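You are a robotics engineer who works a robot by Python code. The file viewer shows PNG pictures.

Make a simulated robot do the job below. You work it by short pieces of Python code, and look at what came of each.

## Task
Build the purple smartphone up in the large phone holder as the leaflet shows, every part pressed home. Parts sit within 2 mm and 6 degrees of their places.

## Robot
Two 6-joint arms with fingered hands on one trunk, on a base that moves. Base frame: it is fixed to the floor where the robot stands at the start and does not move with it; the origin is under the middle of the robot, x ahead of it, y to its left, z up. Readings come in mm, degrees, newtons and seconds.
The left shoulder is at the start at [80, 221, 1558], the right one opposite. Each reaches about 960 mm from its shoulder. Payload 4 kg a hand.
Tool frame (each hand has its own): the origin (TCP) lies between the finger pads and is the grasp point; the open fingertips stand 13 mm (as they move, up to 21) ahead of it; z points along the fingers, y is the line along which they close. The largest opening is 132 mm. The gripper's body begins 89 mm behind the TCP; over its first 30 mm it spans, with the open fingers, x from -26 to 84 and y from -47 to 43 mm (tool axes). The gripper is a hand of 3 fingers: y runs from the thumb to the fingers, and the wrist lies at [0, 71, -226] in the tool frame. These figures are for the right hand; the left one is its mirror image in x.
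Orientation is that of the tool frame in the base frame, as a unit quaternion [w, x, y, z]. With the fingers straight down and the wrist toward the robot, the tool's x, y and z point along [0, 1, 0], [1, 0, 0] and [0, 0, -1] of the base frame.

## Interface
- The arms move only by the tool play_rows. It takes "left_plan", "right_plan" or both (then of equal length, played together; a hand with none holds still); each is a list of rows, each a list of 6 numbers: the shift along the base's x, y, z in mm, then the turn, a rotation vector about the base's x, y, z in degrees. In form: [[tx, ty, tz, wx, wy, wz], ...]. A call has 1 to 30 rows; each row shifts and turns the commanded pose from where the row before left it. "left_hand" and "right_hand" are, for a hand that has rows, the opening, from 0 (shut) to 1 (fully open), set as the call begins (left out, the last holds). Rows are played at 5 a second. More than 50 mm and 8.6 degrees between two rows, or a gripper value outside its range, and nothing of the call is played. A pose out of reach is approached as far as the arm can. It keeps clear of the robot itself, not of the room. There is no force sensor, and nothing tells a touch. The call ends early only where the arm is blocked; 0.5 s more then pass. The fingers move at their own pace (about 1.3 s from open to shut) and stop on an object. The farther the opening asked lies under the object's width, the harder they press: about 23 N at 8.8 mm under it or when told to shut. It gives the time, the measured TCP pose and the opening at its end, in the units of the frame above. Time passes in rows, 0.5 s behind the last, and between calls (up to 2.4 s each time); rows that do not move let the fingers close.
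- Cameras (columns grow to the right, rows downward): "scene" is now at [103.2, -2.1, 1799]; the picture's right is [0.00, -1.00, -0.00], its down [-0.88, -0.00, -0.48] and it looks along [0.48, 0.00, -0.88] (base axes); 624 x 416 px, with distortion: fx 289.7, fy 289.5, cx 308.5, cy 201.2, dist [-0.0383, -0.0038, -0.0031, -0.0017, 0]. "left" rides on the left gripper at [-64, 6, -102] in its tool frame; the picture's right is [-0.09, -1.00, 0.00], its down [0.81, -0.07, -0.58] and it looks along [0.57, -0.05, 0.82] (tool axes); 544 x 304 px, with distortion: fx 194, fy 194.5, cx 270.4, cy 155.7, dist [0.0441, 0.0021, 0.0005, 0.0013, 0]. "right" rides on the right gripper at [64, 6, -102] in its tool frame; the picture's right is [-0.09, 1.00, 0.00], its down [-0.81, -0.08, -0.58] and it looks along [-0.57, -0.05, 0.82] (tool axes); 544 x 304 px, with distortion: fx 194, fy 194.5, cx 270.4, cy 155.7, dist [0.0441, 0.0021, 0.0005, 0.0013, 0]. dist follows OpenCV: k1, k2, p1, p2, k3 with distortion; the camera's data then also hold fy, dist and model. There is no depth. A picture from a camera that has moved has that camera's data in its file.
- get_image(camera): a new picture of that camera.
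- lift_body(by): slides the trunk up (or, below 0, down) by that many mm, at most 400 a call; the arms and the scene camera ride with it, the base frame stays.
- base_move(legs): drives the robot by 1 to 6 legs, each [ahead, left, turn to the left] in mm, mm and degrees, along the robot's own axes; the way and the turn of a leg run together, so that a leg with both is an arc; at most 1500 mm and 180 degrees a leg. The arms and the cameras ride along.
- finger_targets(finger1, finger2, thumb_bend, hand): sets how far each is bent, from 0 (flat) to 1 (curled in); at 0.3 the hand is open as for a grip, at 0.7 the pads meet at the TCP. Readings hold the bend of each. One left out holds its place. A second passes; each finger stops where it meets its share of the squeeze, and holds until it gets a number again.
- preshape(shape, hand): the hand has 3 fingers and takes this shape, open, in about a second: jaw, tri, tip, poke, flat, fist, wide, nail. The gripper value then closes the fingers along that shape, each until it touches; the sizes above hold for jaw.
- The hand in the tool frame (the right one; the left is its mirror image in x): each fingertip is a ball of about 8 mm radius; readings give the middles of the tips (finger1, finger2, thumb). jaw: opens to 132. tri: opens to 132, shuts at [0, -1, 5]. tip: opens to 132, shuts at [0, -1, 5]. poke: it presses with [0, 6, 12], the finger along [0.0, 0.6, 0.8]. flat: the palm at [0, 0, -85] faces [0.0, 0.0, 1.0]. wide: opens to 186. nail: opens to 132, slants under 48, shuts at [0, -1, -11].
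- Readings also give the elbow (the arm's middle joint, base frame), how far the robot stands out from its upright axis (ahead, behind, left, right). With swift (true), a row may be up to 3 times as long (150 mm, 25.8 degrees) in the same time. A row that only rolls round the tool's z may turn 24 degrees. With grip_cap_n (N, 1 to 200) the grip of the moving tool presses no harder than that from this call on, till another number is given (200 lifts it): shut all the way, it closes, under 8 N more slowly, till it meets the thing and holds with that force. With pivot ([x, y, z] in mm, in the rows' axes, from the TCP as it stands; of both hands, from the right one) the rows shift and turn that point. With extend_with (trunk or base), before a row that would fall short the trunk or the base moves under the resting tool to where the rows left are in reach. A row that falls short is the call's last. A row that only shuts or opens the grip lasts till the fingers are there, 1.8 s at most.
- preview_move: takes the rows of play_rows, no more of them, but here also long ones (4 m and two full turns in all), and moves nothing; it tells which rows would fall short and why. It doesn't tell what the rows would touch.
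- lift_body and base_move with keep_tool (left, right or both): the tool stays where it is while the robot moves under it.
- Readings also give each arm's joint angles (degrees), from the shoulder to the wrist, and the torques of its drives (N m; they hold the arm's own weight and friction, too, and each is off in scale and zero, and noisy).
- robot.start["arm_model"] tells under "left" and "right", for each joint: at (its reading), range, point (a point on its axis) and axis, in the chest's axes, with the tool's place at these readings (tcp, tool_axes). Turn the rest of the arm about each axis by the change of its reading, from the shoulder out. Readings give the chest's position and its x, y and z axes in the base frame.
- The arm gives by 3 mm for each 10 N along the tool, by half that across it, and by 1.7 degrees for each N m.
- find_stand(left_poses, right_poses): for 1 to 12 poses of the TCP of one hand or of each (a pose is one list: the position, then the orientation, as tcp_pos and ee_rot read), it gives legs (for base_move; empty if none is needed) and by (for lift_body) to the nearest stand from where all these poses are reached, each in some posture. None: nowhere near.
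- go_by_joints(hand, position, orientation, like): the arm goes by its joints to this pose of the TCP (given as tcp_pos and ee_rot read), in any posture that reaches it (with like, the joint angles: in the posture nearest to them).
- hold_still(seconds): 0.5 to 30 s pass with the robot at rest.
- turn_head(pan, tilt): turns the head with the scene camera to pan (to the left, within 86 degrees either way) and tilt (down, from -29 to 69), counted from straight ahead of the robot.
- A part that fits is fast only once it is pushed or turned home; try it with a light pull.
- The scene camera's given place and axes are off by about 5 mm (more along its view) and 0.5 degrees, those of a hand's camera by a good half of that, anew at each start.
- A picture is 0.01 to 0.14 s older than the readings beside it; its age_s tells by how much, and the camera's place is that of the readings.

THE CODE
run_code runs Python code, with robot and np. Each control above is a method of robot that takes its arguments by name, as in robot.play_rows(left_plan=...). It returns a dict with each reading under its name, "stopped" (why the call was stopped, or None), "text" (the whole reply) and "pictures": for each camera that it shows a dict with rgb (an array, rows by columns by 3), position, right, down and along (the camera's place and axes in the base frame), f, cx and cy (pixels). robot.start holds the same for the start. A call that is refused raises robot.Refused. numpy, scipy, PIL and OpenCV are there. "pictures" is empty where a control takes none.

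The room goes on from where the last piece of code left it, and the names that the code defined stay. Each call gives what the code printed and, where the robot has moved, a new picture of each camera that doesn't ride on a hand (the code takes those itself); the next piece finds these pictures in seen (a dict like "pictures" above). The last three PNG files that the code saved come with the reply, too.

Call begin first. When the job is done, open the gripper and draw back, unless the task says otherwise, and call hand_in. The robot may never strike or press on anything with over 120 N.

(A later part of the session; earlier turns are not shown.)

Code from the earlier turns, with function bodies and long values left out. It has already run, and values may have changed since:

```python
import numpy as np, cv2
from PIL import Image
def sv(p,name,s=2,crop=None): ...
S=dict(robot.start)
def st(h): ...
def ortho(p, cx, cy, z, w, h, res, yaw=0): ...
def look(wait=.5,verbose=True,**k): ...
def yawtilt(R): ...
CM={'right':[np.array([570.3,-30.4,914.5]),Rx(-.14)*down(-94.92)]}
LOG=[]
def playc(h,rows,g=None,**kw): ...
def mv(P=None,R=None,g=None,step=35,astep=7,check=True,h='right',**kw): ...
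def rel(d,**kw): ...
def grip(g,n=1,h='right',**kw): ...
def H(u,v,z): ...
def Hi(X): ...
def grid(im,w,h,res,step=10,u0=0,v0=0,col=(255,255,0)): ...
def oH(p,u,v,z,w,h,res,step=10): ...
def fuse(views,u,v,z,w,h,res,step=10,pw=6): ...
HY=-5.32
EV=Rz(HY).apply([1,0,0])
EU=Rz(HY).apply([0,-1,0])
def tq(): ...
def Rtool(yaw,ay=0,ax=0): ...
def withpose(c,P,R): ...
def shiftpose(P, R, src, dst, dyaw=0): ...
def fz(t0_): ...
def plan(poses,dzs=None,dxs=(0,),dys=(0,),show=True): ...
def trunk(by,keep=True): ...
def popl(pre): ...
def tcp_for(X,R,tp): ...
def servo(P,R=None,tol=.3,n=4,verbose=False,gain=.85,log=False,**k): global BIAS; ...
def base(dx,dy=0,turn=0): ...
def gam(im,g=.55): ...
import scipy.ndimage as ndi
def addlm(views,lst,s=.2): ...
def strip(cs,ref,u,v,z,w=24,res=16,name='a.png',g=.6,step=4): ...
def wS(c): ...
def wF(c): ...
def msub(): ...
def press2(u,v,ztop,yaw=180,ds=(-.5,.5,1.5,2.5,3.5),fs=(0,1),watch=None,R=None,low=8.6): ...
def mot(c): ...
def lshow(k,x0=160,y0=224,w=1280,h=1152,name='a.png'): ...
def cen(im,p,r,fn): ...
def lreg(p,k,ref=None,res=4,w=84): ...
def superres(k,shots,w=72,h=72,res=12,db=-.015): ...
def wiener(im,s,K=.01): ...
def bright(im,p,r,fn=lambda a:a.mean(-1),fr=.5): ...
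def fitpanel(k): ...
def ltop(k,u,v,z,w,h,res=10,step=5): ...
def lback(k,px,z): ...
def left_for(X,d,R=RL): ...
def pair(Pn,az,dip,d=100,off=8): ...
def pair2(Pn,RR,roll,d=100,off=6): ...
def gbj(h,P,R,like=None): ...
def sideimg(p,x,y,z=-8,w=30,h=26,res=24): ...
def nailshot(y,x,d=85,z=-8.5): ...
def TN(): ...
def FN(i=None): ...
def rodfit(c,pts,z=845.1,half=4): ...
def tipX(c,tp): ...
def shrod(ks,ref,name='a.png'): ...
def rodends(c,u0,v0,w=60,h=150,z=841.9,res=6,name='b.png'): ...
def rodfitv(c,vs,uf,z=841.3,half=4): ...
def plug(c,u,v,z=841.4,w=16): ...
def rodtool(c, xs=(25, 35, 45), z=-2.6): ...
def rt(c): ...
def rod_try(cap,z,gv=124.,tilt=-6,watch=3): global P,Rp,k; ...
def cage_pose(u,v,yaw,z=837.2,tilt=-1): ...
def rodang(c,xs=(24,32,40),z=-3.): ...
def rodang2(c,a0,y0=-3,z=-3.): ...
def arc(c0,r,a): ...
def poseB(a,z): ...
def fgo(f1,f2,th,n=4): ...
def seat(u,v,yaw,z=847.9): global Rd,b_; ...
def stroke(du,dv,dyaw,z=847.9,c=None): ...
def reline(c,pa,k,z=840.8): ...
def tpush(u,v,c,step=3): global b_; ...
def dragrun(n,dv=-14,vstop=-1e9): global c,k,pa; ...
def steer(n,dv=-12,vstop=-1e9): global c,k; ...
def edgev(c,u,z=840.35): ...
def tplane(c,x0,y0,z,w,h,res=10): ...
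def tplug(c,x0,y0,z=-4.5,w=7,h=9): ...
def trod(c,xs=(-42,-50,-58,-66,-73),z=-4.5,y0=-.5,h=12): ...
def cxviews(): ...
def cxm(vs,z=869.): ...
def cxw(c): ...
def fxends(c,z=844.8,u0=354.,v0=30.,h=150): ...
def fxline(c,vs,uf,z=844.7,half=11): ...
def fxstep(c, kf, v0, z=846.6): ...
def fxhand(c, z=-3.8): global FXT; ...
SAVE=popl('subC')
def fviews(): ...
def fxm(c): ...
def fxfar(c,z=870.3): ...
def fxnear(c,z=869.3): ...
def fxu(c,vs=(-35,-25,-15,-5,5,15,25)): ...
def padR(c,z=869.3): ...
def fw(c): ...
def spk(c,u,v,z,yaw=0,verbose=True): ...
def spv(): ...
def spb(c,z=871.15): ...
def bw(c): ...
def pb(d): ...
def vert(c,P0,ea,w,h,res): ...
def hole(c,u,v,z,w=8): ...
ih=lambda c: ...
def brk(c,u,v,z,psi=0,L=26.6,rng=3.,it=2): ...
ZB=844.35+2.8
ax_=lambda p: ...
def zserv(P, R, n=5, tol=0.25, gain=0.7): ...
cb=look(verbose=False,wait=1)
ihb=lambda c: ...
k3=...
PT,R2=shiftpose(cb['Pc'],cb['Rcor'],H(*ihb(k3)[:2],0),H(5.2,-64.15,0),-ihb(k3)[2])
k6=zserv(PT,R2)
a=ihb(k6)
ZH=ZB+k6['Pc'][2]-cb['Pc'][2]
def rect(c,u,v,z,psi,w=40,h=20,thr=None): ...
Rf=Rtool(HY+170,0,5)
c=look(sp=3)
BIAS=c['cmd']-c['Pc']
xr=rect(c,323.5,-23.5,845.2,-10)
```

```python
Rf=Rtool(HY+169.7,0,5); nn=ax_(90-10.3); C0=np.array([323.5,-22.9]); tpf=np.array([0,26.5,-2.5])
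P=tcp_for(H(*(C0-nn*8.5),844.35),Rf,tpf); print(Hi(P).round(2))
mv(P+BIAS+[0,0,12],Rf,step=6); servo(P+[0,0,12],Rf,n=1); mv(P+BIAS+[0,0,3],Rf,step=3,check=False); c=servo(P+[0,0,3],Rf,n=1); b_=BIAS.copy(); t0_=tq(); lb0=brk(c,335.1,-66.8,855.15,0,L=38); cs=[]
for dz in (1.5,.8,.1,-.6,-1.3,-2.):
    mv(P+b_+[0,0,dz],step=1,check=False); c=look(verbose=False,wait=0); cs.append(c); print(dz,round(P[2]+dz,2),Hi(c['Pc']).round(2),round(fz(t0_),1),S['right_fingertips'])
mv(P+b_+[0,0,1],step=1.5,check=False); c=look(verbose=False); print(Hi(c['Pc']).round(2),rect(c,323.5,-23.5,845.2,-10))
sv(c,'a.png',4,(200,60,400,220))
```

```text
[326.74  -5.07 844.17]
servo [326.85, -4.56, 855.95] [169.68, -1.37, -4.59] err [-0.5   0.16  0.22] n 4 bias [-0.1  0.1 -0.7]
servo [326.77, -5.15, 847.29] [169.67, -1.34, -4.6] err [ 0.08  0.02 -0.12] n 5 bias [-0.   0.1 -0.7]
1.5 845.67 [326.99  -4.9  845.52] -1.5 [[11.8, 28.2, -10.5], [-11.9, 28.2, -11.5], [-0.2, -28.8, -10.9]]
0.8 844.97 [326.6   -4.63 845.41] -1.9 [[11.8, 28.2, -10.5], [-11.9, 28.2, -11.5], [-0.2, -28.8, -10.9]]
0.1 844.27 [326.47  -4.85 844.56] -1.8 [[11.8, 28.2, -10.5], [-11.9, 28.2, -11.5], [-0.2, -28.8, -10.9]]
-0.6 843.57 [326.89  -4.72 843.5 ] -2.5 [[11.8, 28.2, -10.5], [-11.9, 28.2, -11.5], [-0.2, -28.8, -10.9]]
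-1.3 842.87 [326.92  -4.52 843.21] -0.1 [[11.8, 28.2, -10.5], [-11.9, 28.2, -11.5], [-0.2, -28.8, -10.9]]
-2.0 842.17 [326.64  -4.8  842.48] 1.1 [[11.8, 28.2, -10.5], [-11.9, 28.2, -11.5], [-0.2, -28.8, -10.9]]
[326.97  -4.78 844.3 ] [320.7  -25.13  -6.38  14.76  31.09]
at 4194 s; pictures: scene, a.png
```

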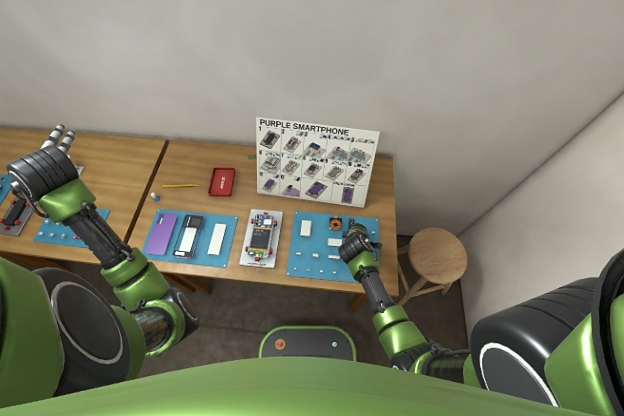

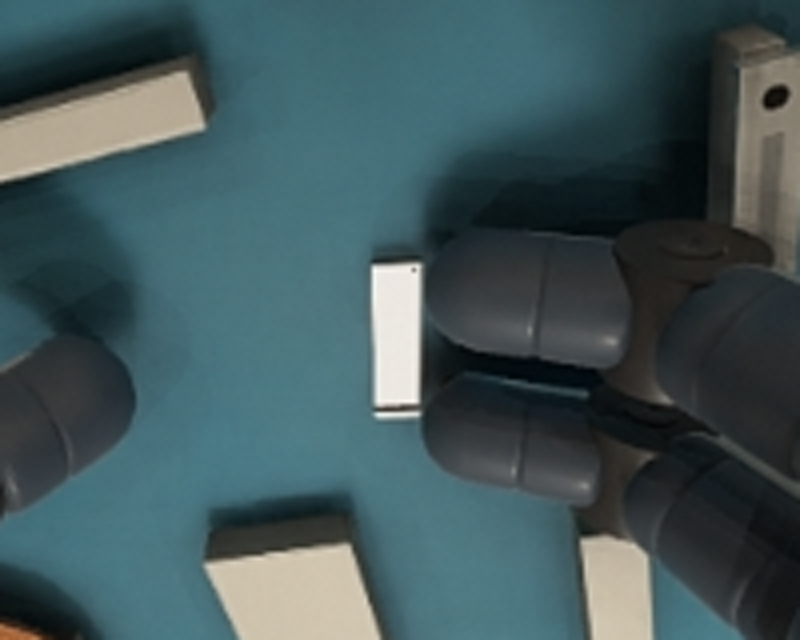

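```python
N3=nn[0]*EU+nn[1]*EV; cs=[]
def sh(lbl=''):
    c=look(verbose=False,wait=0); cs.append(c); print(lbl,Hi(c['Pc']).round(2),S['right_fingertips'][:2]); return c
rel(N3*2-[0,0,.9],step=1,check=False); sh(); rel(N3*4.5,step=1,check=False); sh()
rel(N3*3+[0,0,2.3],step=1,check=False); sh()
Image.fromarray(np.hstack([gam(cv2.resize(c['rgb'][110:180,275:335],None,fx=7,fy=7,interpolation=cv2.INTER_CUBIC),.8) for c in cs])).save('a.png')
```

```text
[327.4   -3.46 844.4 ] [[12.6, 29.2, -9.6], [-12.0, 28.1, -10.0]]
 [328.09   2.06 844.28] [[12.4, 27.6, -11.0], [-12.7, 28.0, -11.3]]
 [328.08   5.02 846.18] [[12.4, 27.6, -11.0], [-12.7, 28.0, -11.3]]
at 4197 s; pictures: scene, a.png
```

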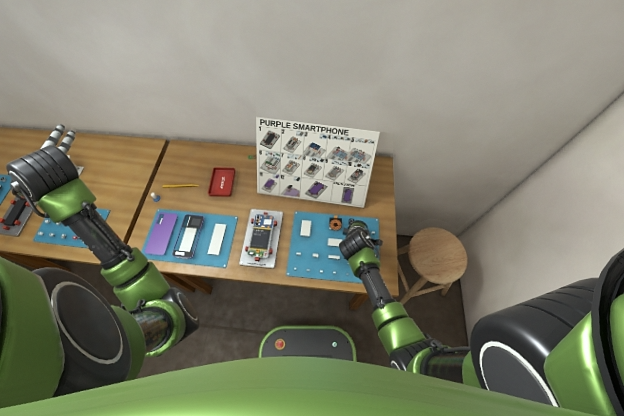

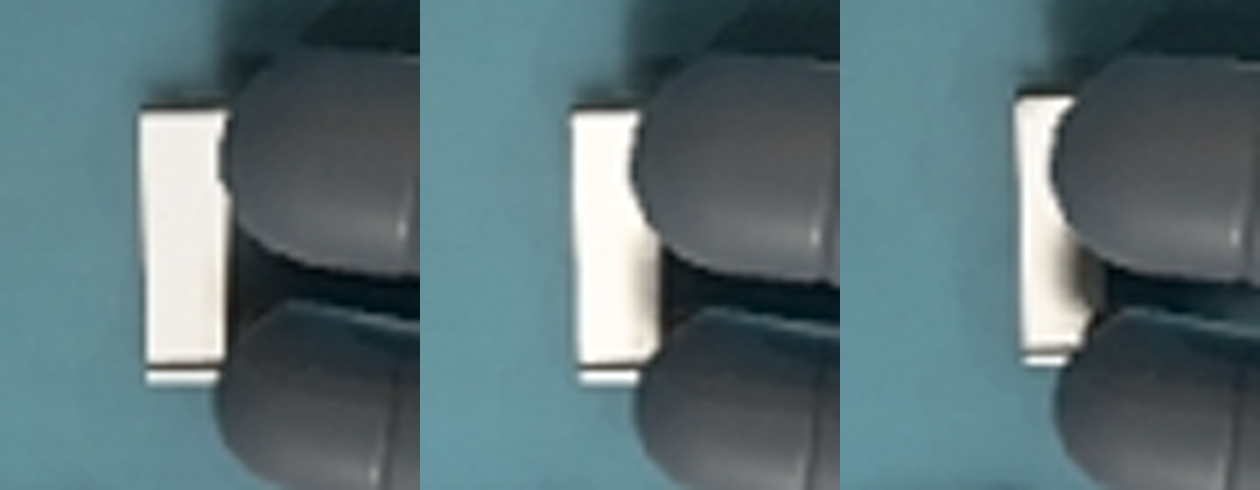

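```python
rel([0,0,22],step=3,check=False); mv(H(335,-35,875)+BIAS,Rf,step=10); c=look()
print(brk(c,335.1,-66.8,855.15,0,L=38),rect(c,324.5,-18,845.2,-10))
Image.fromarray(grid(gam(oH(c,335,-66,855.15,60,26,16,0),.8),60,26,16,5,335,-66)).save('b.png'); sv(c,'a.png',2)
```

```text
loc {'rTR': 0.85, 'coil': 0.32, 'lens1': 0.29, 'lens2': 0.25, 'ris1': 0.58, 'ris3': 0.25, 'ris4': 0.43, 'brL': 0.75} {'matRR': (4, 0.05), 'matRB': (3, -0.02), 'matRT': (5, -0.12)} d [ 0.22 -0.02  0.16 -0.15  0.27 -0.11] sig [0.14 0.18 0.09 0.12 0.08 0.06]
[334.98 -66.78  -3.13   7.1   -1.24] [323.14 -17.05  -9.51   7.81  27.81]
at 4201 s; pictures: scene, b.png, a.png
```

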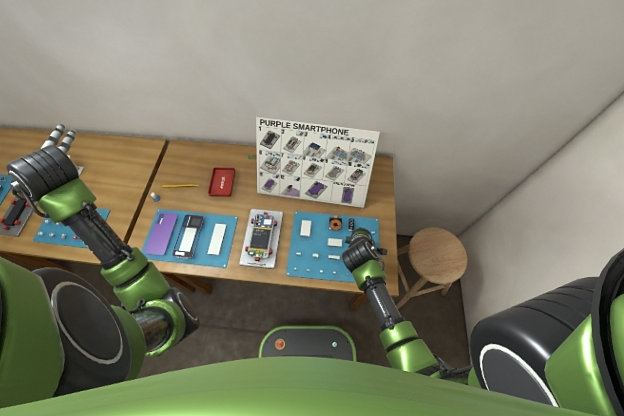

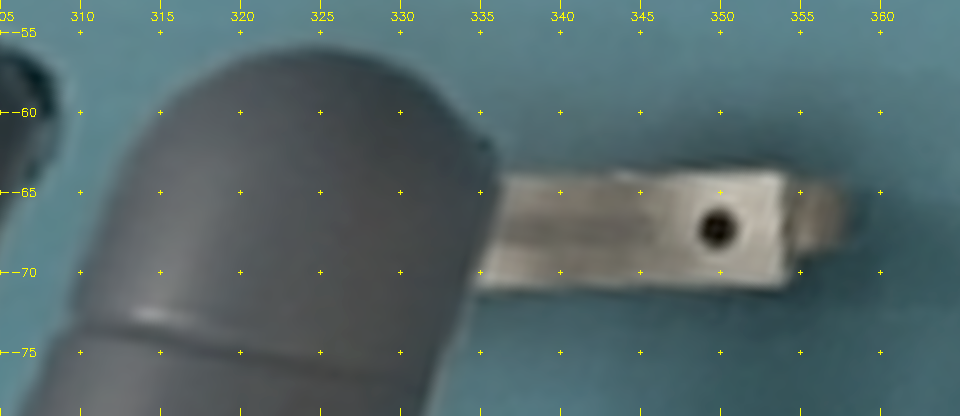

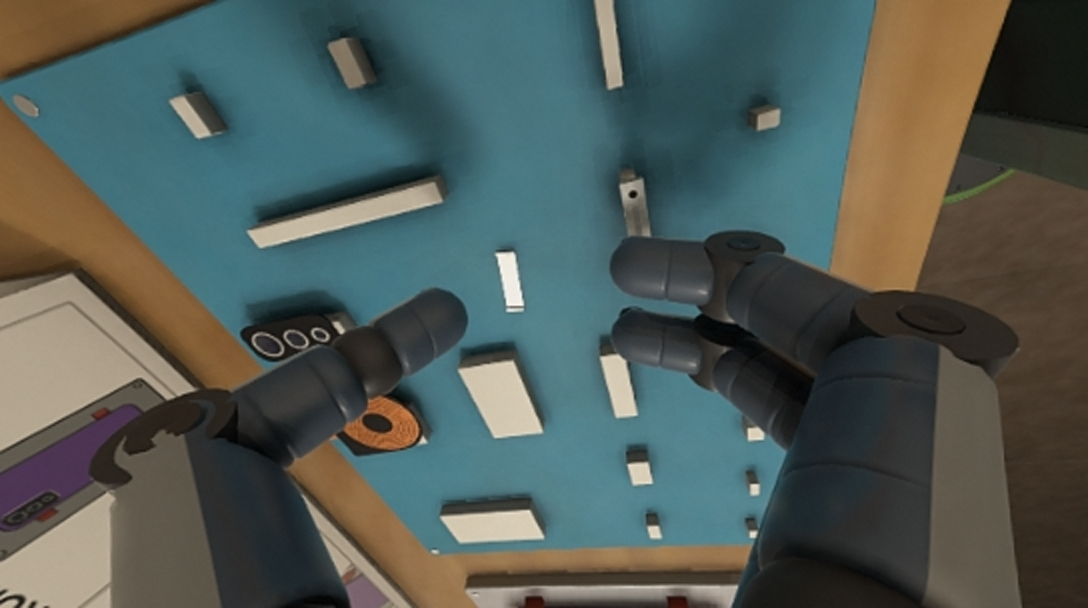

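```python
SAVE.update(popl('brL'))
def sim2(d,h,phi,tau,mu,step=8.,dt=.001,T=.5):
    # cross-section 7 x 2.8, plate down; riser occupies x<0, top z=step; the part's centre of mass starts d beyond the edge
    K=np.array([[-3.5,-.52],[3.5,-.52],[3.5,2.28],[-3.5,2.28]]); I=4.5; q=np.array([d,step+h+.52,-np.radians(phi)]); v=np.zeros(3); Mi=np.array([1,1,1/I]); b=2/(.98*tau); k=1/(.98*tau)**2; E=np.array([0,step])
    for it in range(int(T/dt)):
        c_,s_=np.cos(q[2]),np.sin(q[2]); R=np.array([[c_,-s_],[s_,c_]]); W=K@R.T; C=[]
        for w in W:
            p=q[:2]+w
            if p[1]<0: C.append((w,np.array([0,1.]),p[1]))
            if p[0]<0 and p[1]<step:
                C.append((w,np.array([1.,0]),p[0]) if p[0]>p[1]-step else (w,np.array([0,1.]),p[1]-step))
        e=R.T@(E-q[:2]); ds=np.array([-3.5-e[0],e[0]-3.5,-.52-e[1],e[1]-2.28])
        if ds.max()<0: j=ds.argmax(); C.append((E-q[:2],-R@np.array([[-1,0],[1,0],[0,-1],[0,1.]])[j],ds[j]))
        a=np.array([0,-9810.,0]); f=np.zeros((len(C),2)); J=[(np.array([n[0],n[1],w[0]*n[1]-w[1]*n[0]]),np.array([-n[1],n[0],w[0]*n[0]+w[1]*n[1]]),r) for w,n,r in C]
        for _ in range(8 if C else 0):
            for i,(jn,jt,r) in enumerate(J):
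                fn=max(0,f[i,0]+(-b*jn@v-k*r-jn@a-.02*f[i,0])/(jn@(Mi*jn)+.02)); a=a+Mi*jn*(fn-f[i,0]); f[i,0]=fn
                ft_=np.clip(f[i,1]+(-b*jt@v-jt@a)/(jt@(Mi*jt)),-mu*fn,mu*fn); a=a+Mi*jt*(ft_-f[i,1]); f[i,1]=ft_
        v=v+a*dt; q=q+v*dt
        if it>60 and np.abs(v).max()<.3 and q[1]<5: break
    return round(float(-np.degrees(q[2]))),round(float(q[0]))
for h in (0,3,6,10,16):
    for d in (.7,1.4,2.1,2.8):
        print(h,d,[sim2(d,h,0,tau,mu) for tau in (.003,.006,.012) for mu in (.4,1.)])
```

```text
0 0.7 [(90, 1), (105, 1), (90, 1), (103, 1), (90, 1), (180, 6)]
0 1.4 [(90, 1), (90, 1), (90, 1), (90, 1), (90, 1), (90, 1)]
0 2.1 [(90, 3), (90, 2), (90, 3), (90, 2), (90, 2), (90, 2)]
0 2.8 [(60, 2), (64, 2), (62, 2), (91, 3), (90, 3), (90, 3)]
3 0.7 [(90, 1), (116, 2), (180, 6), (180, 6), (180, 6), (180, 6)]
3 1.4 [(90, 1), (90, 1), (180, 6), (180, 6), (90, 1), (180, 5)]
3 2.1 [(79, 1), (81, 1), (90, 1), (90, 1), (90, 1), (91, 0)]
3 2.8 [(90, 3), (85, 3), (90, 2), (90, 2), (0, 4), (51, 3)]
6 0.7 [(180, 6), (180, 6), (180, 6), (180, 6), (180, 6), (90, 0)]
6 1.4 [(180, 6), (180, 6), (180, 6), (180, 6), (90, 1), (180, 4)]
6 2.1 [(90, 1), (90, 1), (90, 1), (90, 1), (90, 1), (91, 1)]
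6 2.8 [(68, 2), (71, 2), (90, 3), (90, 2), (0, 4), (23, 3)]
10 0.7 [(180, 6), (180, 6), (180, 6), (180, 6), (90, 1), (80, 0)]
10 1.4 [(180, 7), (180, 6), (180, 6), (180, 6), (90, 1), (91, 0)]
10 2.1 [(90, 1), (90, 1), (90, 1), (90, 1), (90, 2), (90, 1)]
10 2.8 [(73, 2), (74, 1), (90, 3), (90, 3), (0, 4), (15, 3)]
16 0.7 [(180, 7), (180, 7), (180, 7), (180, 7), (90, 1), (91, 0)]
16 1.4 [(180, 9), (180, 6), (180, 6), (180, 6), (90, 1), (91, 0)]
16 2.1 [(180, 7), (180, 6), (90, 1), (90, 1), (71, 2), (72, 2)]
16 2.8 [(73, 2), (75, 1), (59, 2), (60, 2), (0, 4), (12, 3)]
at 4201 s; pictures: none, as the robot has not moved
```

```python
Rt=Rtool(HY+170,0,-15); tp=TN()+[0,-2.3,0]; C0=np.array([324.2,-17.1]); a_=ax_(-9.8); ZT=844.35-.6
pos=C0-a_*(13.3+4.3+3.); P=tcp_for(H(*pos,ZT),Rt,tp); print(Hi(P).round(1))
mv(P+BIAS+[0,0,22],Rt,step=10); c=servo(P+[0,0,22],Rt,n=1); print(rect(c,324,-17,845.2,-10)); mv(P+BIAS+[0,0,4],Rt,step=4,check=False); c=servo(P+[0,0,4],Rt,n=1); b_=BIAS.copy(); t0_=tq()
print([Hi(c['Pc']+c['Rcor'].apply(t)).round(1).tolist() for t in S['right_fingertips']])
mv(P+b_,step=1,check=False); c=look(verbose=False); print(tipX(c,tp).round(2),round(fz(t0_),1))
for i in range(3):
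    pos=pos+a_*3; c=tpush(*pos,c,step=1.5); print(tipX(c,tp).round(1),round(fz(t0_),1),c['nfid'])
sv(c,'a.png',4,(150,50,400,200)); Image.fromarray(grid(gam(oH(c,330,-18,845.2,50,30,14,0),.8),50,30,14,5,330,-18)).save('b.png')
```

```text
[298.7 -43.  851.2]
servo [298.09, -43.05, 872.84] [169.96, 4.13, 14.65] err [-0.03 -0.62  0.4 ] n 3 bias [ 0.1 -0.2 -1. ]
[323.56 -17.19  -9.05   7.33  27.25]
servo [298.91, -43.45, 855.28] [169.98, 4.05, 14.52] err [ 0.44  0.16 -0.04] n 1 bias [ 0.1 -0.2 -1. ]
[[307.0, -69.0, 873.1], [282.2, -65.0, 873.5], [304.1, -13.2, 858.3]]
[303.97 -13.82 843.65] -0.8
[306.9 -14.9 843. ] -0.9 1
[310.  -14.9 843.5] -0.6 1
[312.7 -15.7 843.5] -0.3 1
at 4211 s; pictures: scene, a.png, b.png
```

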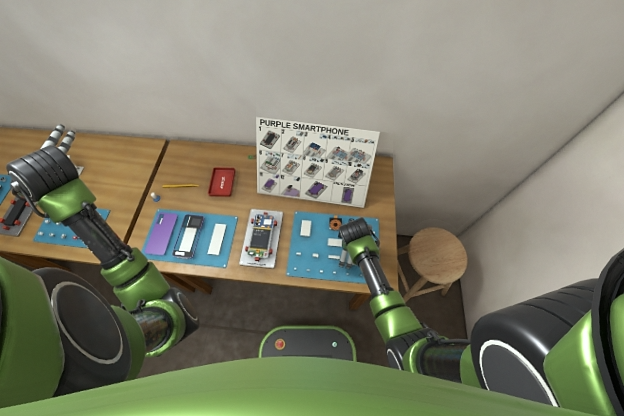

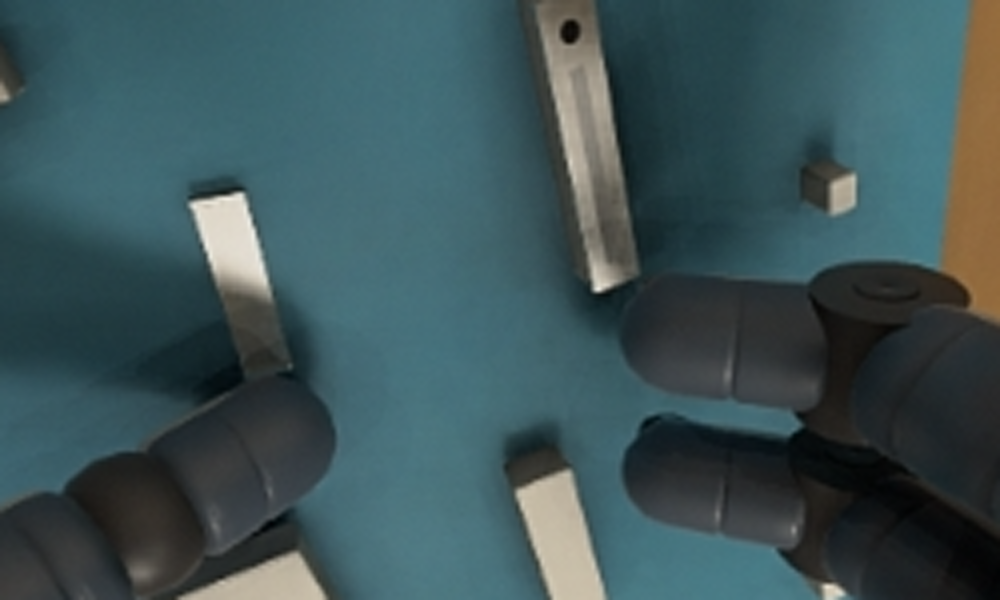

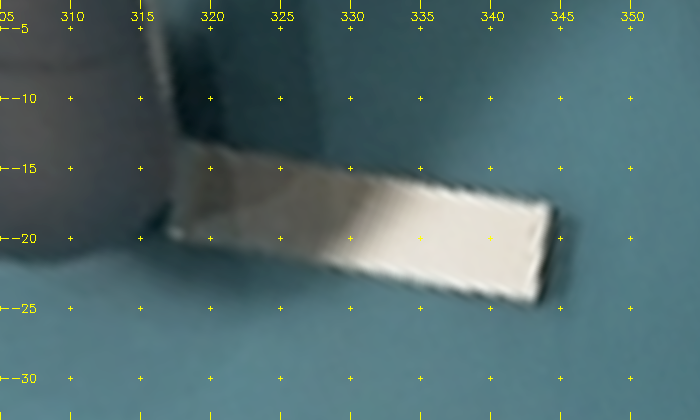

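```python
for i in range(7):
    pos=pos+ax_(-12)*3; c=tpush(*pos,c,step=1.5)
print(tipX(c,tp).round(1)); pos=pos-ax_(-12)*2; c=tpush(*pos,c,step=1.5); rel([0,0,22],step=4,check=False)
mv(H(352,-20,875)+BIAS,Rtool(HY+110),step=12); base(0,130); mv(H(352,-18,868),Rtool(HY+62,0,2.5),step=12); c=look(sp=3); BIAS=c['cmd']-c['Pc']; xr=rect(c,351,-23,845.2,-10,w=46,h=30); print(xr)
Image.fromarray(grid(gam(oH(c,351,-23,845.2,60,40,14,0),.8),60,40,14,5,351,-23)).save('b.png')
```

```text
[331.1 -18.6 843.3]
base [ 133.4 -201.5    0.2] -> [137.9, -71.3, 0.1]
loc {'rTR': 0.1, 'rBR': 0.07, 'ris3': 0.12, 'ris4': 0.06} {'matRR': (12, 0.07), 'matRT': (6, -0.04)} d [ 0.29  0.2  -0.49 -0.07  0.06 -0.01] sig [0.21 0.13 0.1  0.07 0.08 0.08]
[351.14 -21.66 -10.12   7.54  27.31]
at 4227 s; pictures: scene, b.png
```

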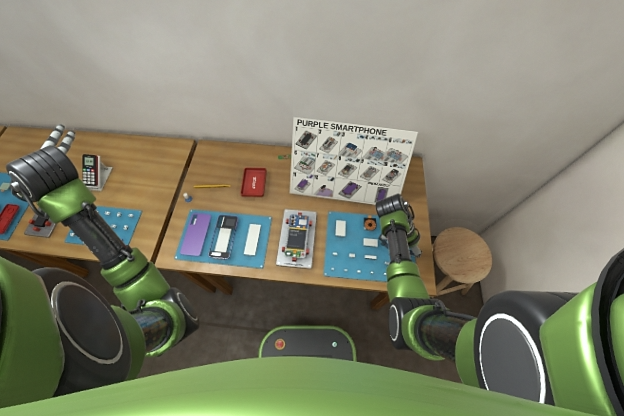

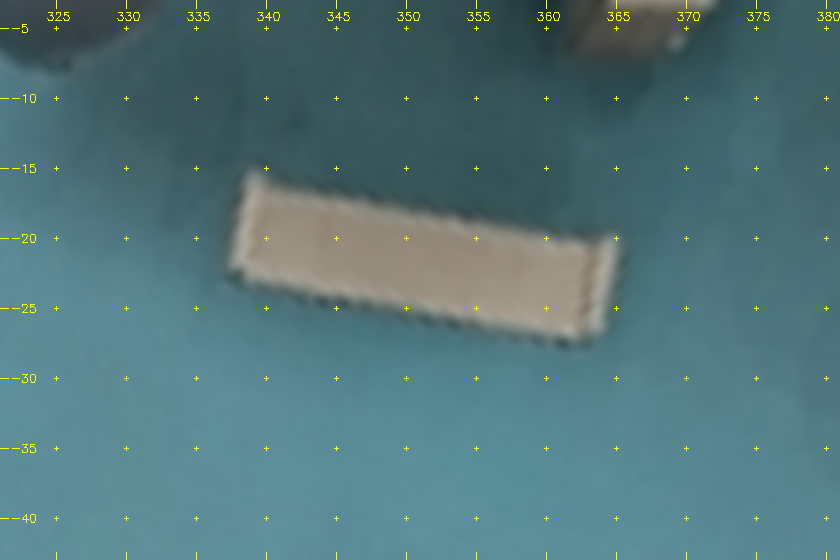

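```python
def endpinch(u,v,psi,zb,L=26.6,finger=1,cap=2,under=3.,dz=0,op=7):
    D=L+10.9 if False else L+8.6; s=1 if finger==1 else -1; skew=s*np.degrees(np.arcsin(12/D)); g0=np.sqrt(D*D-144)-16.2
    Rg=Rtool(HY+90+psi-skew,0,2.5*33/(g0+16.2)); TPn=np.array([5.9*s,-1.3,-5.1-dz]); Pg=tcp_for(H(u,v,zb+2.8),Rg,TPn)
    mv(Pg+BIAS+[0,0,20],Rg,step=8); grip((g0+op)/132,4,grip_cap_n=200); servo(Pg+[0,0,20],Rg,n=1); mv(Pg+BIAS+[0,0,6],Rg,step=4); c=servo(Pg+[0,0,6],Rg,n=1)
    mv(Pg+BIAS+[0,0,1.5],Rg,step=2,check=False); servo(Pg+[0,0,1.5],Rg,n=1); mv(Pg+BIAS+[0,0,.2],Rg,step=1,check=False); ca=zserv(Pg,Rg)
    grip((g0-under)/132,4,grip_cap_n=cap); cb=look(verbose=False,wait=1); print('g0',round(g0,1),S['right_fingertips'],S['right_finger_gap'],Hi(cb['Pc']).round(2)); return ca,cb
def hv(cs,name='a.png',s=4,box=(100,190,225,325)): Image.fromarray(np.hstack([gam(cv2.resize(c['rgb'][box[0]:box[1],box[2]:box[3]],None,fx=s,fy=s,interpolation=cv2.INTER_CUBIC),.7) for c in cs])).save(name)
ca,cb=endpinch(350.7,-21.9,-10.3,844.35)
def hx(c): return rect(withpose(c,cb['Pc'],cb['Rcor']),350.7,-21.9,845.2,-10.3,w=14,h=14)
rel([0,0,3],step=1,check=False); k=look(verbose=False); cs=[ca,cb,k]; print(hx(cb),hx(k),Hi(k['Pc']).round(2))
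for a in (6,10,14):
    d=list(-EV*a); playc('right',[d+[0,0,0],[0]*6,[-x for x in d]+[0,0,0]]); k=look(verbose=False); print(a,hx(k),S['right_fingertips']); cs.append(k)
hv(cs[:3]); hv(cs[3:],'b.png')
```

```text
servo [352.87, -16.11, 861.9] [59.91, -2.14, 1.49] err [-0.14  0.14  0.1 ] n 4 bias [-0.2  0.1  0.4]
servo [352.79, -16.15, 847.93] [59.85, -2.13, 1.53] err [-0.11  0.05  0.07] n 5 bias [-0.3  0.1  0.4]
servo [352.42, -15.61, 843.67] [59.74, -1.65, 1.61] err [-0.68 -0.26 -0.17] n 4 bias [-0.6  0.2 -0.1]
zserv [352.7  -16.69 842.05] [ 0.42 -0.08 -0.05] 6
g0 16.9 [[11.8, 17.2, -11.2], [-12.1, 14.8, -11.2], [0.4, -16.5, -12.3]] 16.3 [352.2  -16.99 841.85]
[350.68 -21.71 -11.     7.22  14.04] [350.67 -21.75 -11.22   7.36  14.04] [352.33 -17.01 843.68]
6 [350.7  -21.74 -11.57   7.32  14.03] [[11.8, 17.2, -11.2], [-12.1, 14.8, -11.2], [0.4, -16.5, -12.3]]
10 [350.67 -21.73 -11.41   7.33  14.01] [[11.8, 17.2, -11.2], [-12.1, 14.8, -11.2], [0.4, -16.5, -12.3]]
14 [350.65 -21.75 -11.36   7.4   13.99] [[11.8, 17.2, -11.2], [-12.1, 14.8, -11.2], [0.4, -16.5, -12.3]]
at 4246 s; pictures: scene, a.png, b.png
```

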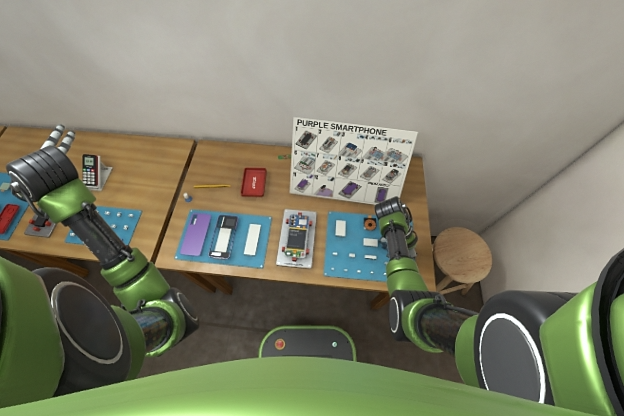

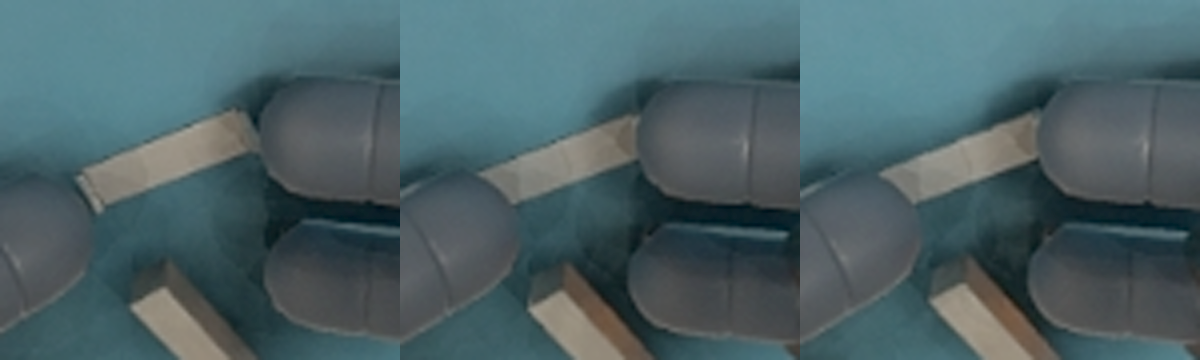

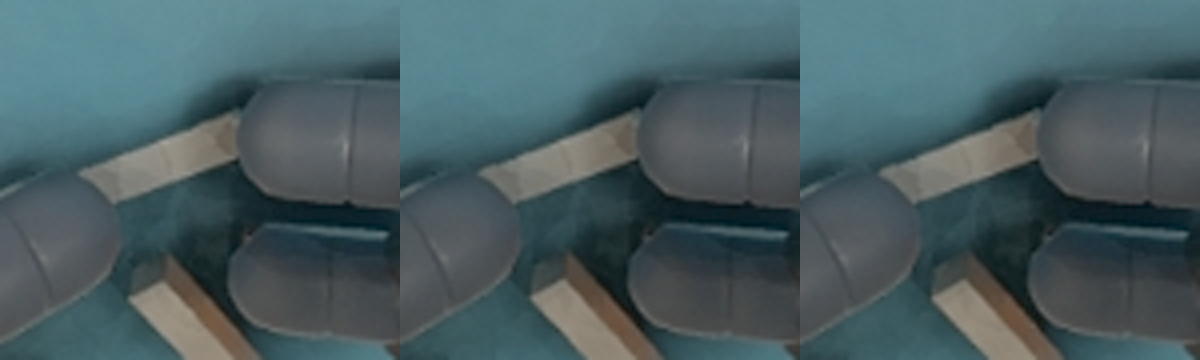

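```python
xh=hx(k); PT,R2=shiftpose(cb['Pc'],cb['Rcor'],H(350.55,-21.8,0),H(393.1,-63.5,0),-xh[2]); PT[2]=855.4; print(Hi(PT),yawtilt(R2)-[HY,0,0])
mv(np.r_[CM['right'][0][:2],856],step=3,check=False); mv(PT+BIAS,R2,step=5,astep=1.5,check=False); k5=servo(PT,R2,n=2,tol=.25); print(hx(k5))
ZH=845.2+k5['Pc'][2]-cb['Pc'][2]; print(ZH,rect(k5,393,-63.5,ZH,0,w=14,h=10))
e1=fuse([c1_ for c1_ in [c]],393,-66.8,852.35,40,16,16,2)
Image.fromarray(np.vstack([grid(gam(oH(k5,393,-65,852.35,40,20,16,0),.8),40,20,16,2,393,-65),e1])).save('b.png')
```

```text
[393.76927063 -58.4569209  855.4       ] [71.184304   -2.35306911  1.15431776]
servo [393.55, -57.92, 855.36] [71.21, -2.34, 0.97] err [-0.55 -0.17  0.04] n 5 bias [-0.2  0.5  1. ]
[348.75 -21.41 -10.4    6.12  10.46]
858.7122676276456 [390.07 -62.96  -2.28   5.44   8.5 ]
at 4253 s; pictures: scene, b.png
```

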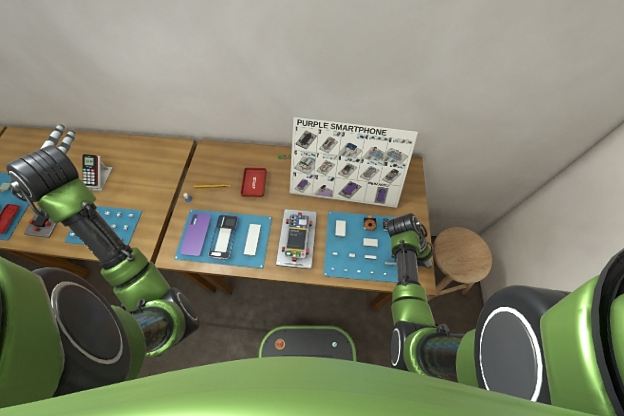

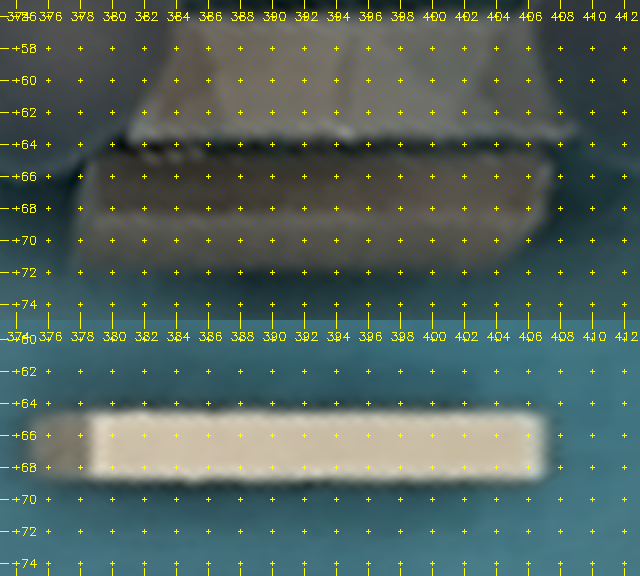

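```python
PT2=PT+EV*.1; k6=zserv(PT2,R2,tol=.2)
grip(23/132,4,grip_cap_n=2); k7=look(verbose=False,wait=.5); rel([0,0,12],step=4,check=False); grip(40/132,3,grip_cap_n=200); k8=look(verbose=False)
Image.fromarray(grid(gam(oH(k8,393,-58,ZB,60,40,14,0),.8),60,40,14,5,393,-58)).save('b.png')
```

```text
zserv [393.87 -58.22 855.54] [-0.12  0.12 -0.14] 5
at 4260 s; pictures: scene, b.png
```

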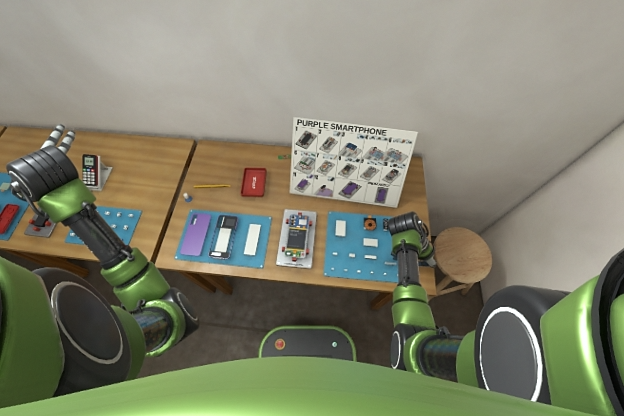

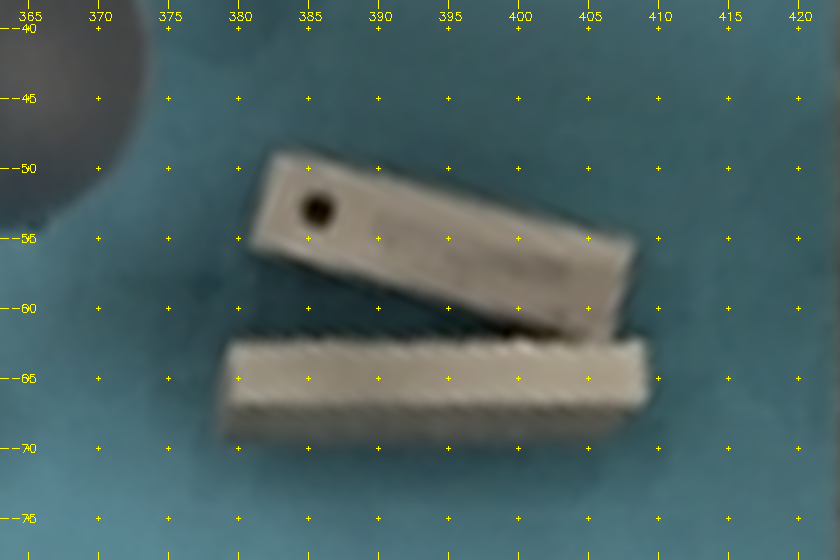

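```python
xb=brk(k8,394.6,-55.6,ZB,165); print(xb)
Rt=Rtool(HY+72,0,-18); tp=TN(); ZT=843.7; ps=xb[2]-180
E=xb[:2]+ax_(ps)*13.3+ax_(ps+90)*1.8; pos=E+ax_(ps)*4.; P=tcp_for(H(*pos,ZT),Rt,tp)
rel([0,0,14],step=7); mv(P+BIAS+[0,0,20],Rt,step=10,astep=5); c=servo(P+[0,0,20],Rt,n=1); mv(P+BIAS+[0,0,4],Rt,step=4,check=False); c=servo(P+[0,0,4],Rt,n=1); b_=BIAS.copy(); t0_=tq()
mv(P+b_,step=1,check=False); c=look(verbose=False); print(tipX(c,tp).round(2),round(fz(t0_),1))
for i in range(6):
    d=-31 if i<3 else -20
    pos=pos-ax_(d)*3; c=tpush(*pos,c,step=1.5); xb=brk(c,*(xb[:2]-ax_(d)*(3 if i else 1)),ZB,xb[2]); print(tipX(c,tp).round(1),xb,round(fz(t0_),1),c['nfid'])
sv(c,'a.png',4,(150,70,400,220))
```

```text
[394.61 -55.55 165.     7.5   -1.21]
servo [385.69, -50.04, 872.14] [72.18, 16.57, -6.78] err [ 0.23 -0.01 -0.05] n 4 bias [-0.8 -0.1  0.6]
servo [386.1, -50.25, 855.82] [71.86, 16.53, -7.45] err [0.48 0.38 0.28] n 3 bias [-0.1 -0.1  0.7]
[411.41 -57.98 844.03] -0.1
[409.2 -56.  843.8] [394.46 -55.48 165.     7.4   -1.24] -1.6 3
[406.6 -54.7 844.4] [392.74 -55.02 165.64   7.3   -1.23] -0.7 4
[404.1 -53.2 844.1] [390.27 -53.5  165.64   7.25  -1.26] -0.4 4
[401.8 -52.5 843.9] [387.9  -52.72 165.5    7.2   -1.23] 1.0 4
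[398.4 -51.5 844.3] [384.45 -51.73 166.3    7.2   -1.22] -0.5 5
[395.6 -50.6 844. ] [381.8  -50.87 166.11   7.2   -1.24] -0.0 5
at 4274 s; pictures: scene, a.png
```

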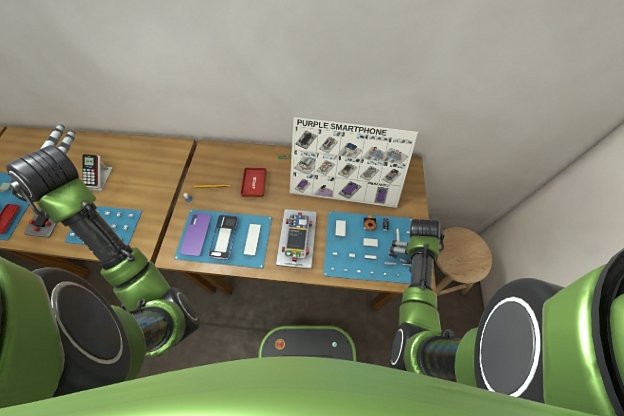

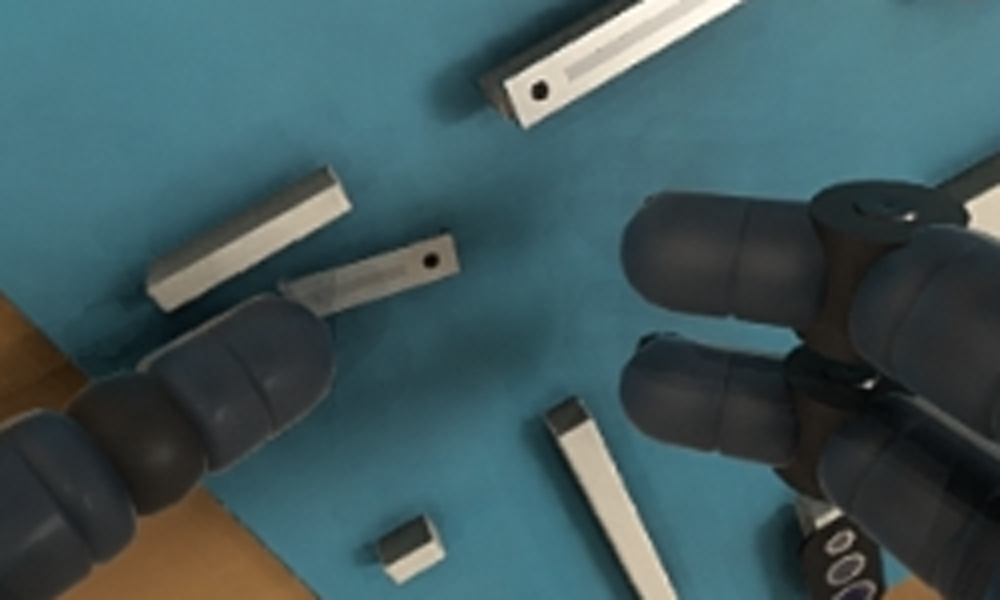

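```python
for i in range(8):
    d=-22
    pos=pos-ax_(d)*4; c=tpush(*pos,c,step=2); xb=brk(c,*(xb[:2]-ax_(d)*4),ZB,xb[2])
    if abs(xb[3]-7.2)>.6: break
print(xb); pos=pos+ax_(-22)*2; c=tpush(*pos,c,step=2); rel([0,0,16],step=4,check=False); c=look(verbose=False); xb=brk(c,*xb[:2],ZB,xb[2]); print(xb)
pk=[(H(352,-33,842),Rtool(HY+56,0,2.5))]
for y2 in (170,190,205):
  pl=[(H(342,-5,845),Rtool(HY+y2,0,2.5))]
  for dx in (0,50):
    print(y2,dx,[(dy,[float(plan(p,dxs=(dx,),dys=(dy,),dzs=(0,),show=False)[0]) for p in (pk,pl)]) for dy in (0,-80,-160,-240)])
```

```text
[351.44 -39.58 167.53   7.2   -1.25]
[351.24 -39.55 167.79   7.25  -1.26]
170 0 [(0, [27.1, -52.4]), (-80, [18.6, 25.0]), (-160, [13.3, 45.7]), (-240, [12.5, 52.6])]
170 50 [(0, [25.7, -56.3]), (-80, [15.9, 26.8]), (-160, [9.1, 50.3]), (-240, [6.6, 59.1])]
190 0 [(0, [27.1, 30.6]), (-80, [18.6, 5.1]), (-160, [13.3, -74.9]), (-240, [12.5, -103.4])]
190 50 [(0, [25.7, 36.0]), (-80, [15.9, 6.3]), (-160, [9.1, -77.0]), (-240, [6.6, -108.0])]
205 0 [(0, [27.1, 53.5]), (-80, [18.6, 35.9]), (-160, [13.3, 11.3]), (-240, [12.5, -66.3])]
205 50 [(0, [25.7, 57.9]), (-80, [15.9, 38.4]), (-160, [9.1, 8.3]), (-240, [6.6, -72.8])]
at 4284 s; pictures: scene
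```

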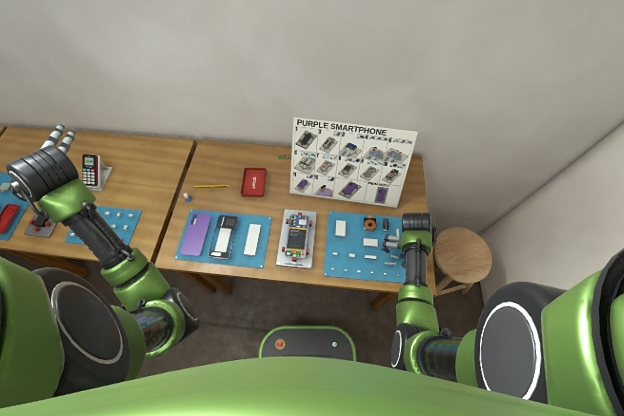

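```python
mv(H(335,-60,890),Rtool(HY+78),step=12); base(0,130); trunk(-25); grip(38/132,4,grip_cap_n=200)
R2=Rtool(HY+75.1,0,1.8); PT=tcp_for(H(9.6,35.2,874.6),R2,[5.9,-1.3,-5.1])
mv(H(120,0,892),R2,step=25); mv(PT+[0,0,18],R2,step=20); c=look(verbose=False,sp=3); BIAS=c['cmd']-c['Pc']; mv(PT+BIAS+[0,0,7],R2,step=4); c0=servo(PT+[0,0,7],R2,n=2,tol=.2); st('right'); bT=BIAS.copy()
Image.fromarray(grid(gam(oH(c0,5,38,869,70,36,14,0),.8),70,36,14,5,5,38)).save('b.png')
mv(PT+bT+[0,0,22],step=8); mv(H(335,-48,880),R2,step=25); c=look(sp=3); BIAS=c['cmd']-c['Pc']; mv(H(335,-58,868)+BIAS,R2,step=6); c=look(); xl=brk(c,335.1,-67,855.15,0,L=38); print(xl); st('right')
Image.fromarray(grid(gam(oH(c,335,-66,855.15,60,26,16,0),.8),60,26,16,5,335,-66)).save('a.png')
```

```text
base [137.9 -71.3   0.1] -> [132.4, 57.3, 0.0]
trunk 1580.4 -> 1556.1 read-cmd [-0.2  0.6  0.8]
servo [9.92, 41.36, 876.61] [74.99, -1.61, 0.63] err [-0.18 -0.08 -0.15] n 13 bias [-0.1 -1.1  0.6]
right t 4296.1 [660.  -49.2 876.6] rv [-1.1  1.5 69.6] gap 37.9 J [-21.5, 23.6, 0.0, 51.1, -30.6, -103.3, -47.4] chestz 1557.0
loc {'rBR': 0.09, 'lens2': 0.24, 'ris3': 0.15, 'ris4': 0.17} {'matRR': (11, -0.01), 'matRB': (2, 0.02), 'matRT': (4, -0.07)} d [-0.25  0.25 -0.38 -0.1   0.08 -0.02] sig [0.23 0.21 0.24 0.13 0.11 0.09]
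loc {'rBR': 0.08, 'lens2': 0.28, 'ris3': 0.16, 'ris4': 0.2} {'matRR': (10, 0.01), 'matRB': (3, -0.01), 'matRT': (2, -0.09)} d [ 0.29 -0.19 -0.15 -0.09  0.07 -0.04] sig [0.16 0.2  0.24 0.13 0.1  0.08]
[335.   -67.72   0.84   7.2   -1.27]
right t 4302.5 [ 532.3 -363.1  868. ] rv [-1.   1.4 69.6] gap 37.9 J [20.7, -0.9, 0.0, 82.2, -42.0, -83.4, -84.3] chestz 1556.9
at 4302 s; pictures: scene, b.png, a.png
```

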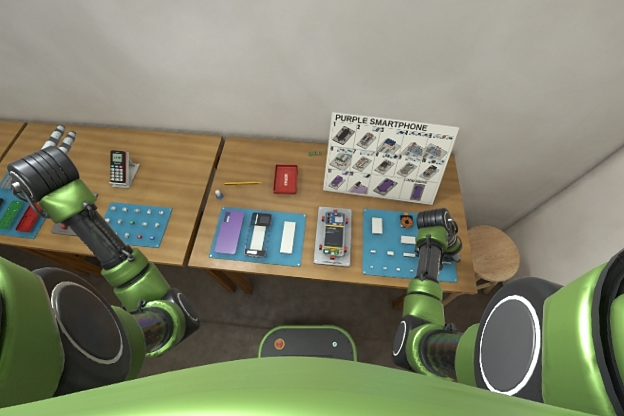

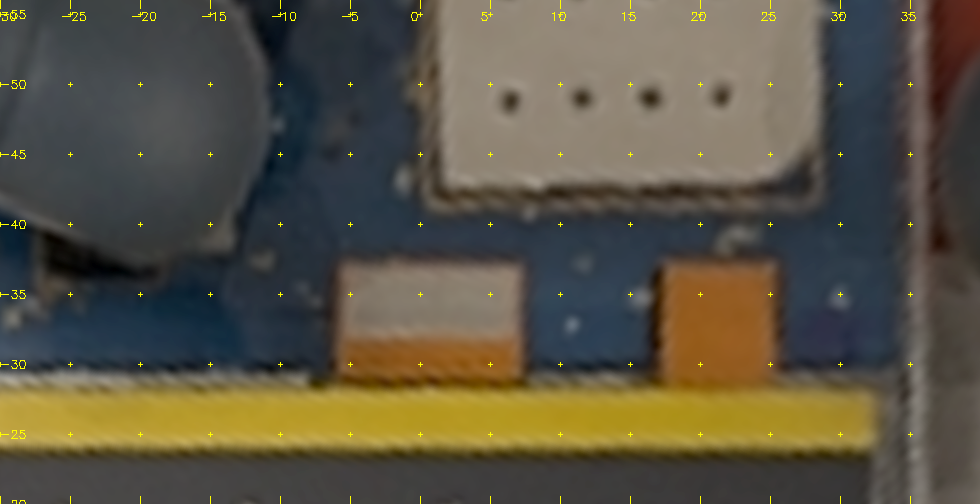

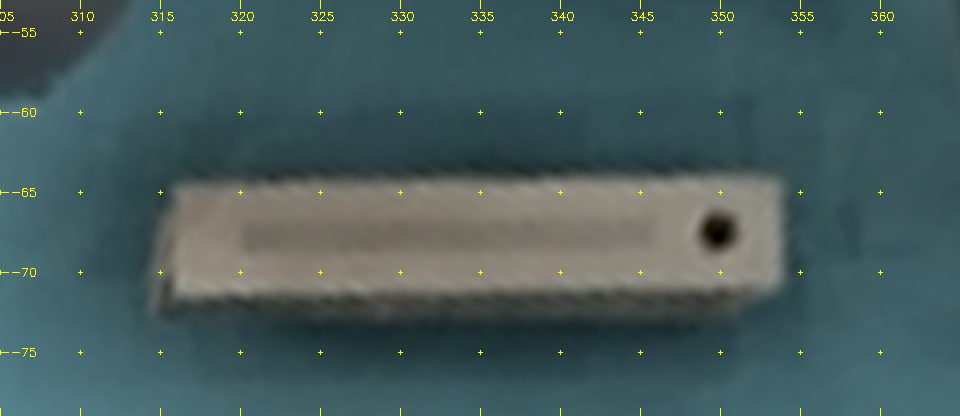

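```python
addlm([c],[('risS',393.1,-66.6,852.35,32,7),('brS2',*xb[:2],ZB,28,12)])
ca,cb=endpinch(335.0,-67.7,.8,852.35,L=38,dz=-.05)
x0=brk(cb,335,-67.7,855.15,.8,L=38); ihb=lambda c:brk(withpose(c,cb['Pc'],cb['Rcor']),*x0[:2],855.15,x0[2],L=38,rng=2); t_=S['time']
rel([0,0,3],step=1,check=False); k=look(verbose=False); cs=[ca,cb,k]; print(brk(ca,335,-67.7,855.15,.8,L=38),x0,ihb(k),Hi(k['Pc']).round(2))
hv(cs,box=(100,190,215,335),s=3.5)
```

```text
servo [335.32, -61.42, 870.1] [75.99, -1.7, 0.66] err [-0.28  0.01 -0.04] n 6 bias [ 0.1 -1.   0.3]
servo [335.11, -60.92, 855.89] [75.96, -1.77, 0.7] err [-0.8  -0.16  0.17] n 7 bias [-0.4 -1.   1. ]
servo [335.56, -61.83, 851.9] [75.98, -1.7, 0.64] err [ 0.15  0.21 -0.34] n 5 bias [-0.3 -0.4  1.1]
zserv [335.15 -61.94 850.1 ] [ 0.22 -0.21 -0.04] 5
g0 28.8 [[12.1, 23.3, -11.4], [-12.0, 21.2, -10.5], [0.3, -21.9, -12.9]] 26.7 [335.15 -62.14 850.44]
[335.   -67.7    0.8    7.1   -1.24] [334.7  -67.85   0.8    7.1   -0.66] [334.6  -67.74   1.04   7.    -0.65] [334.9  -61.59 853.01]
at 4316 s; pictures: scene, a.png
```

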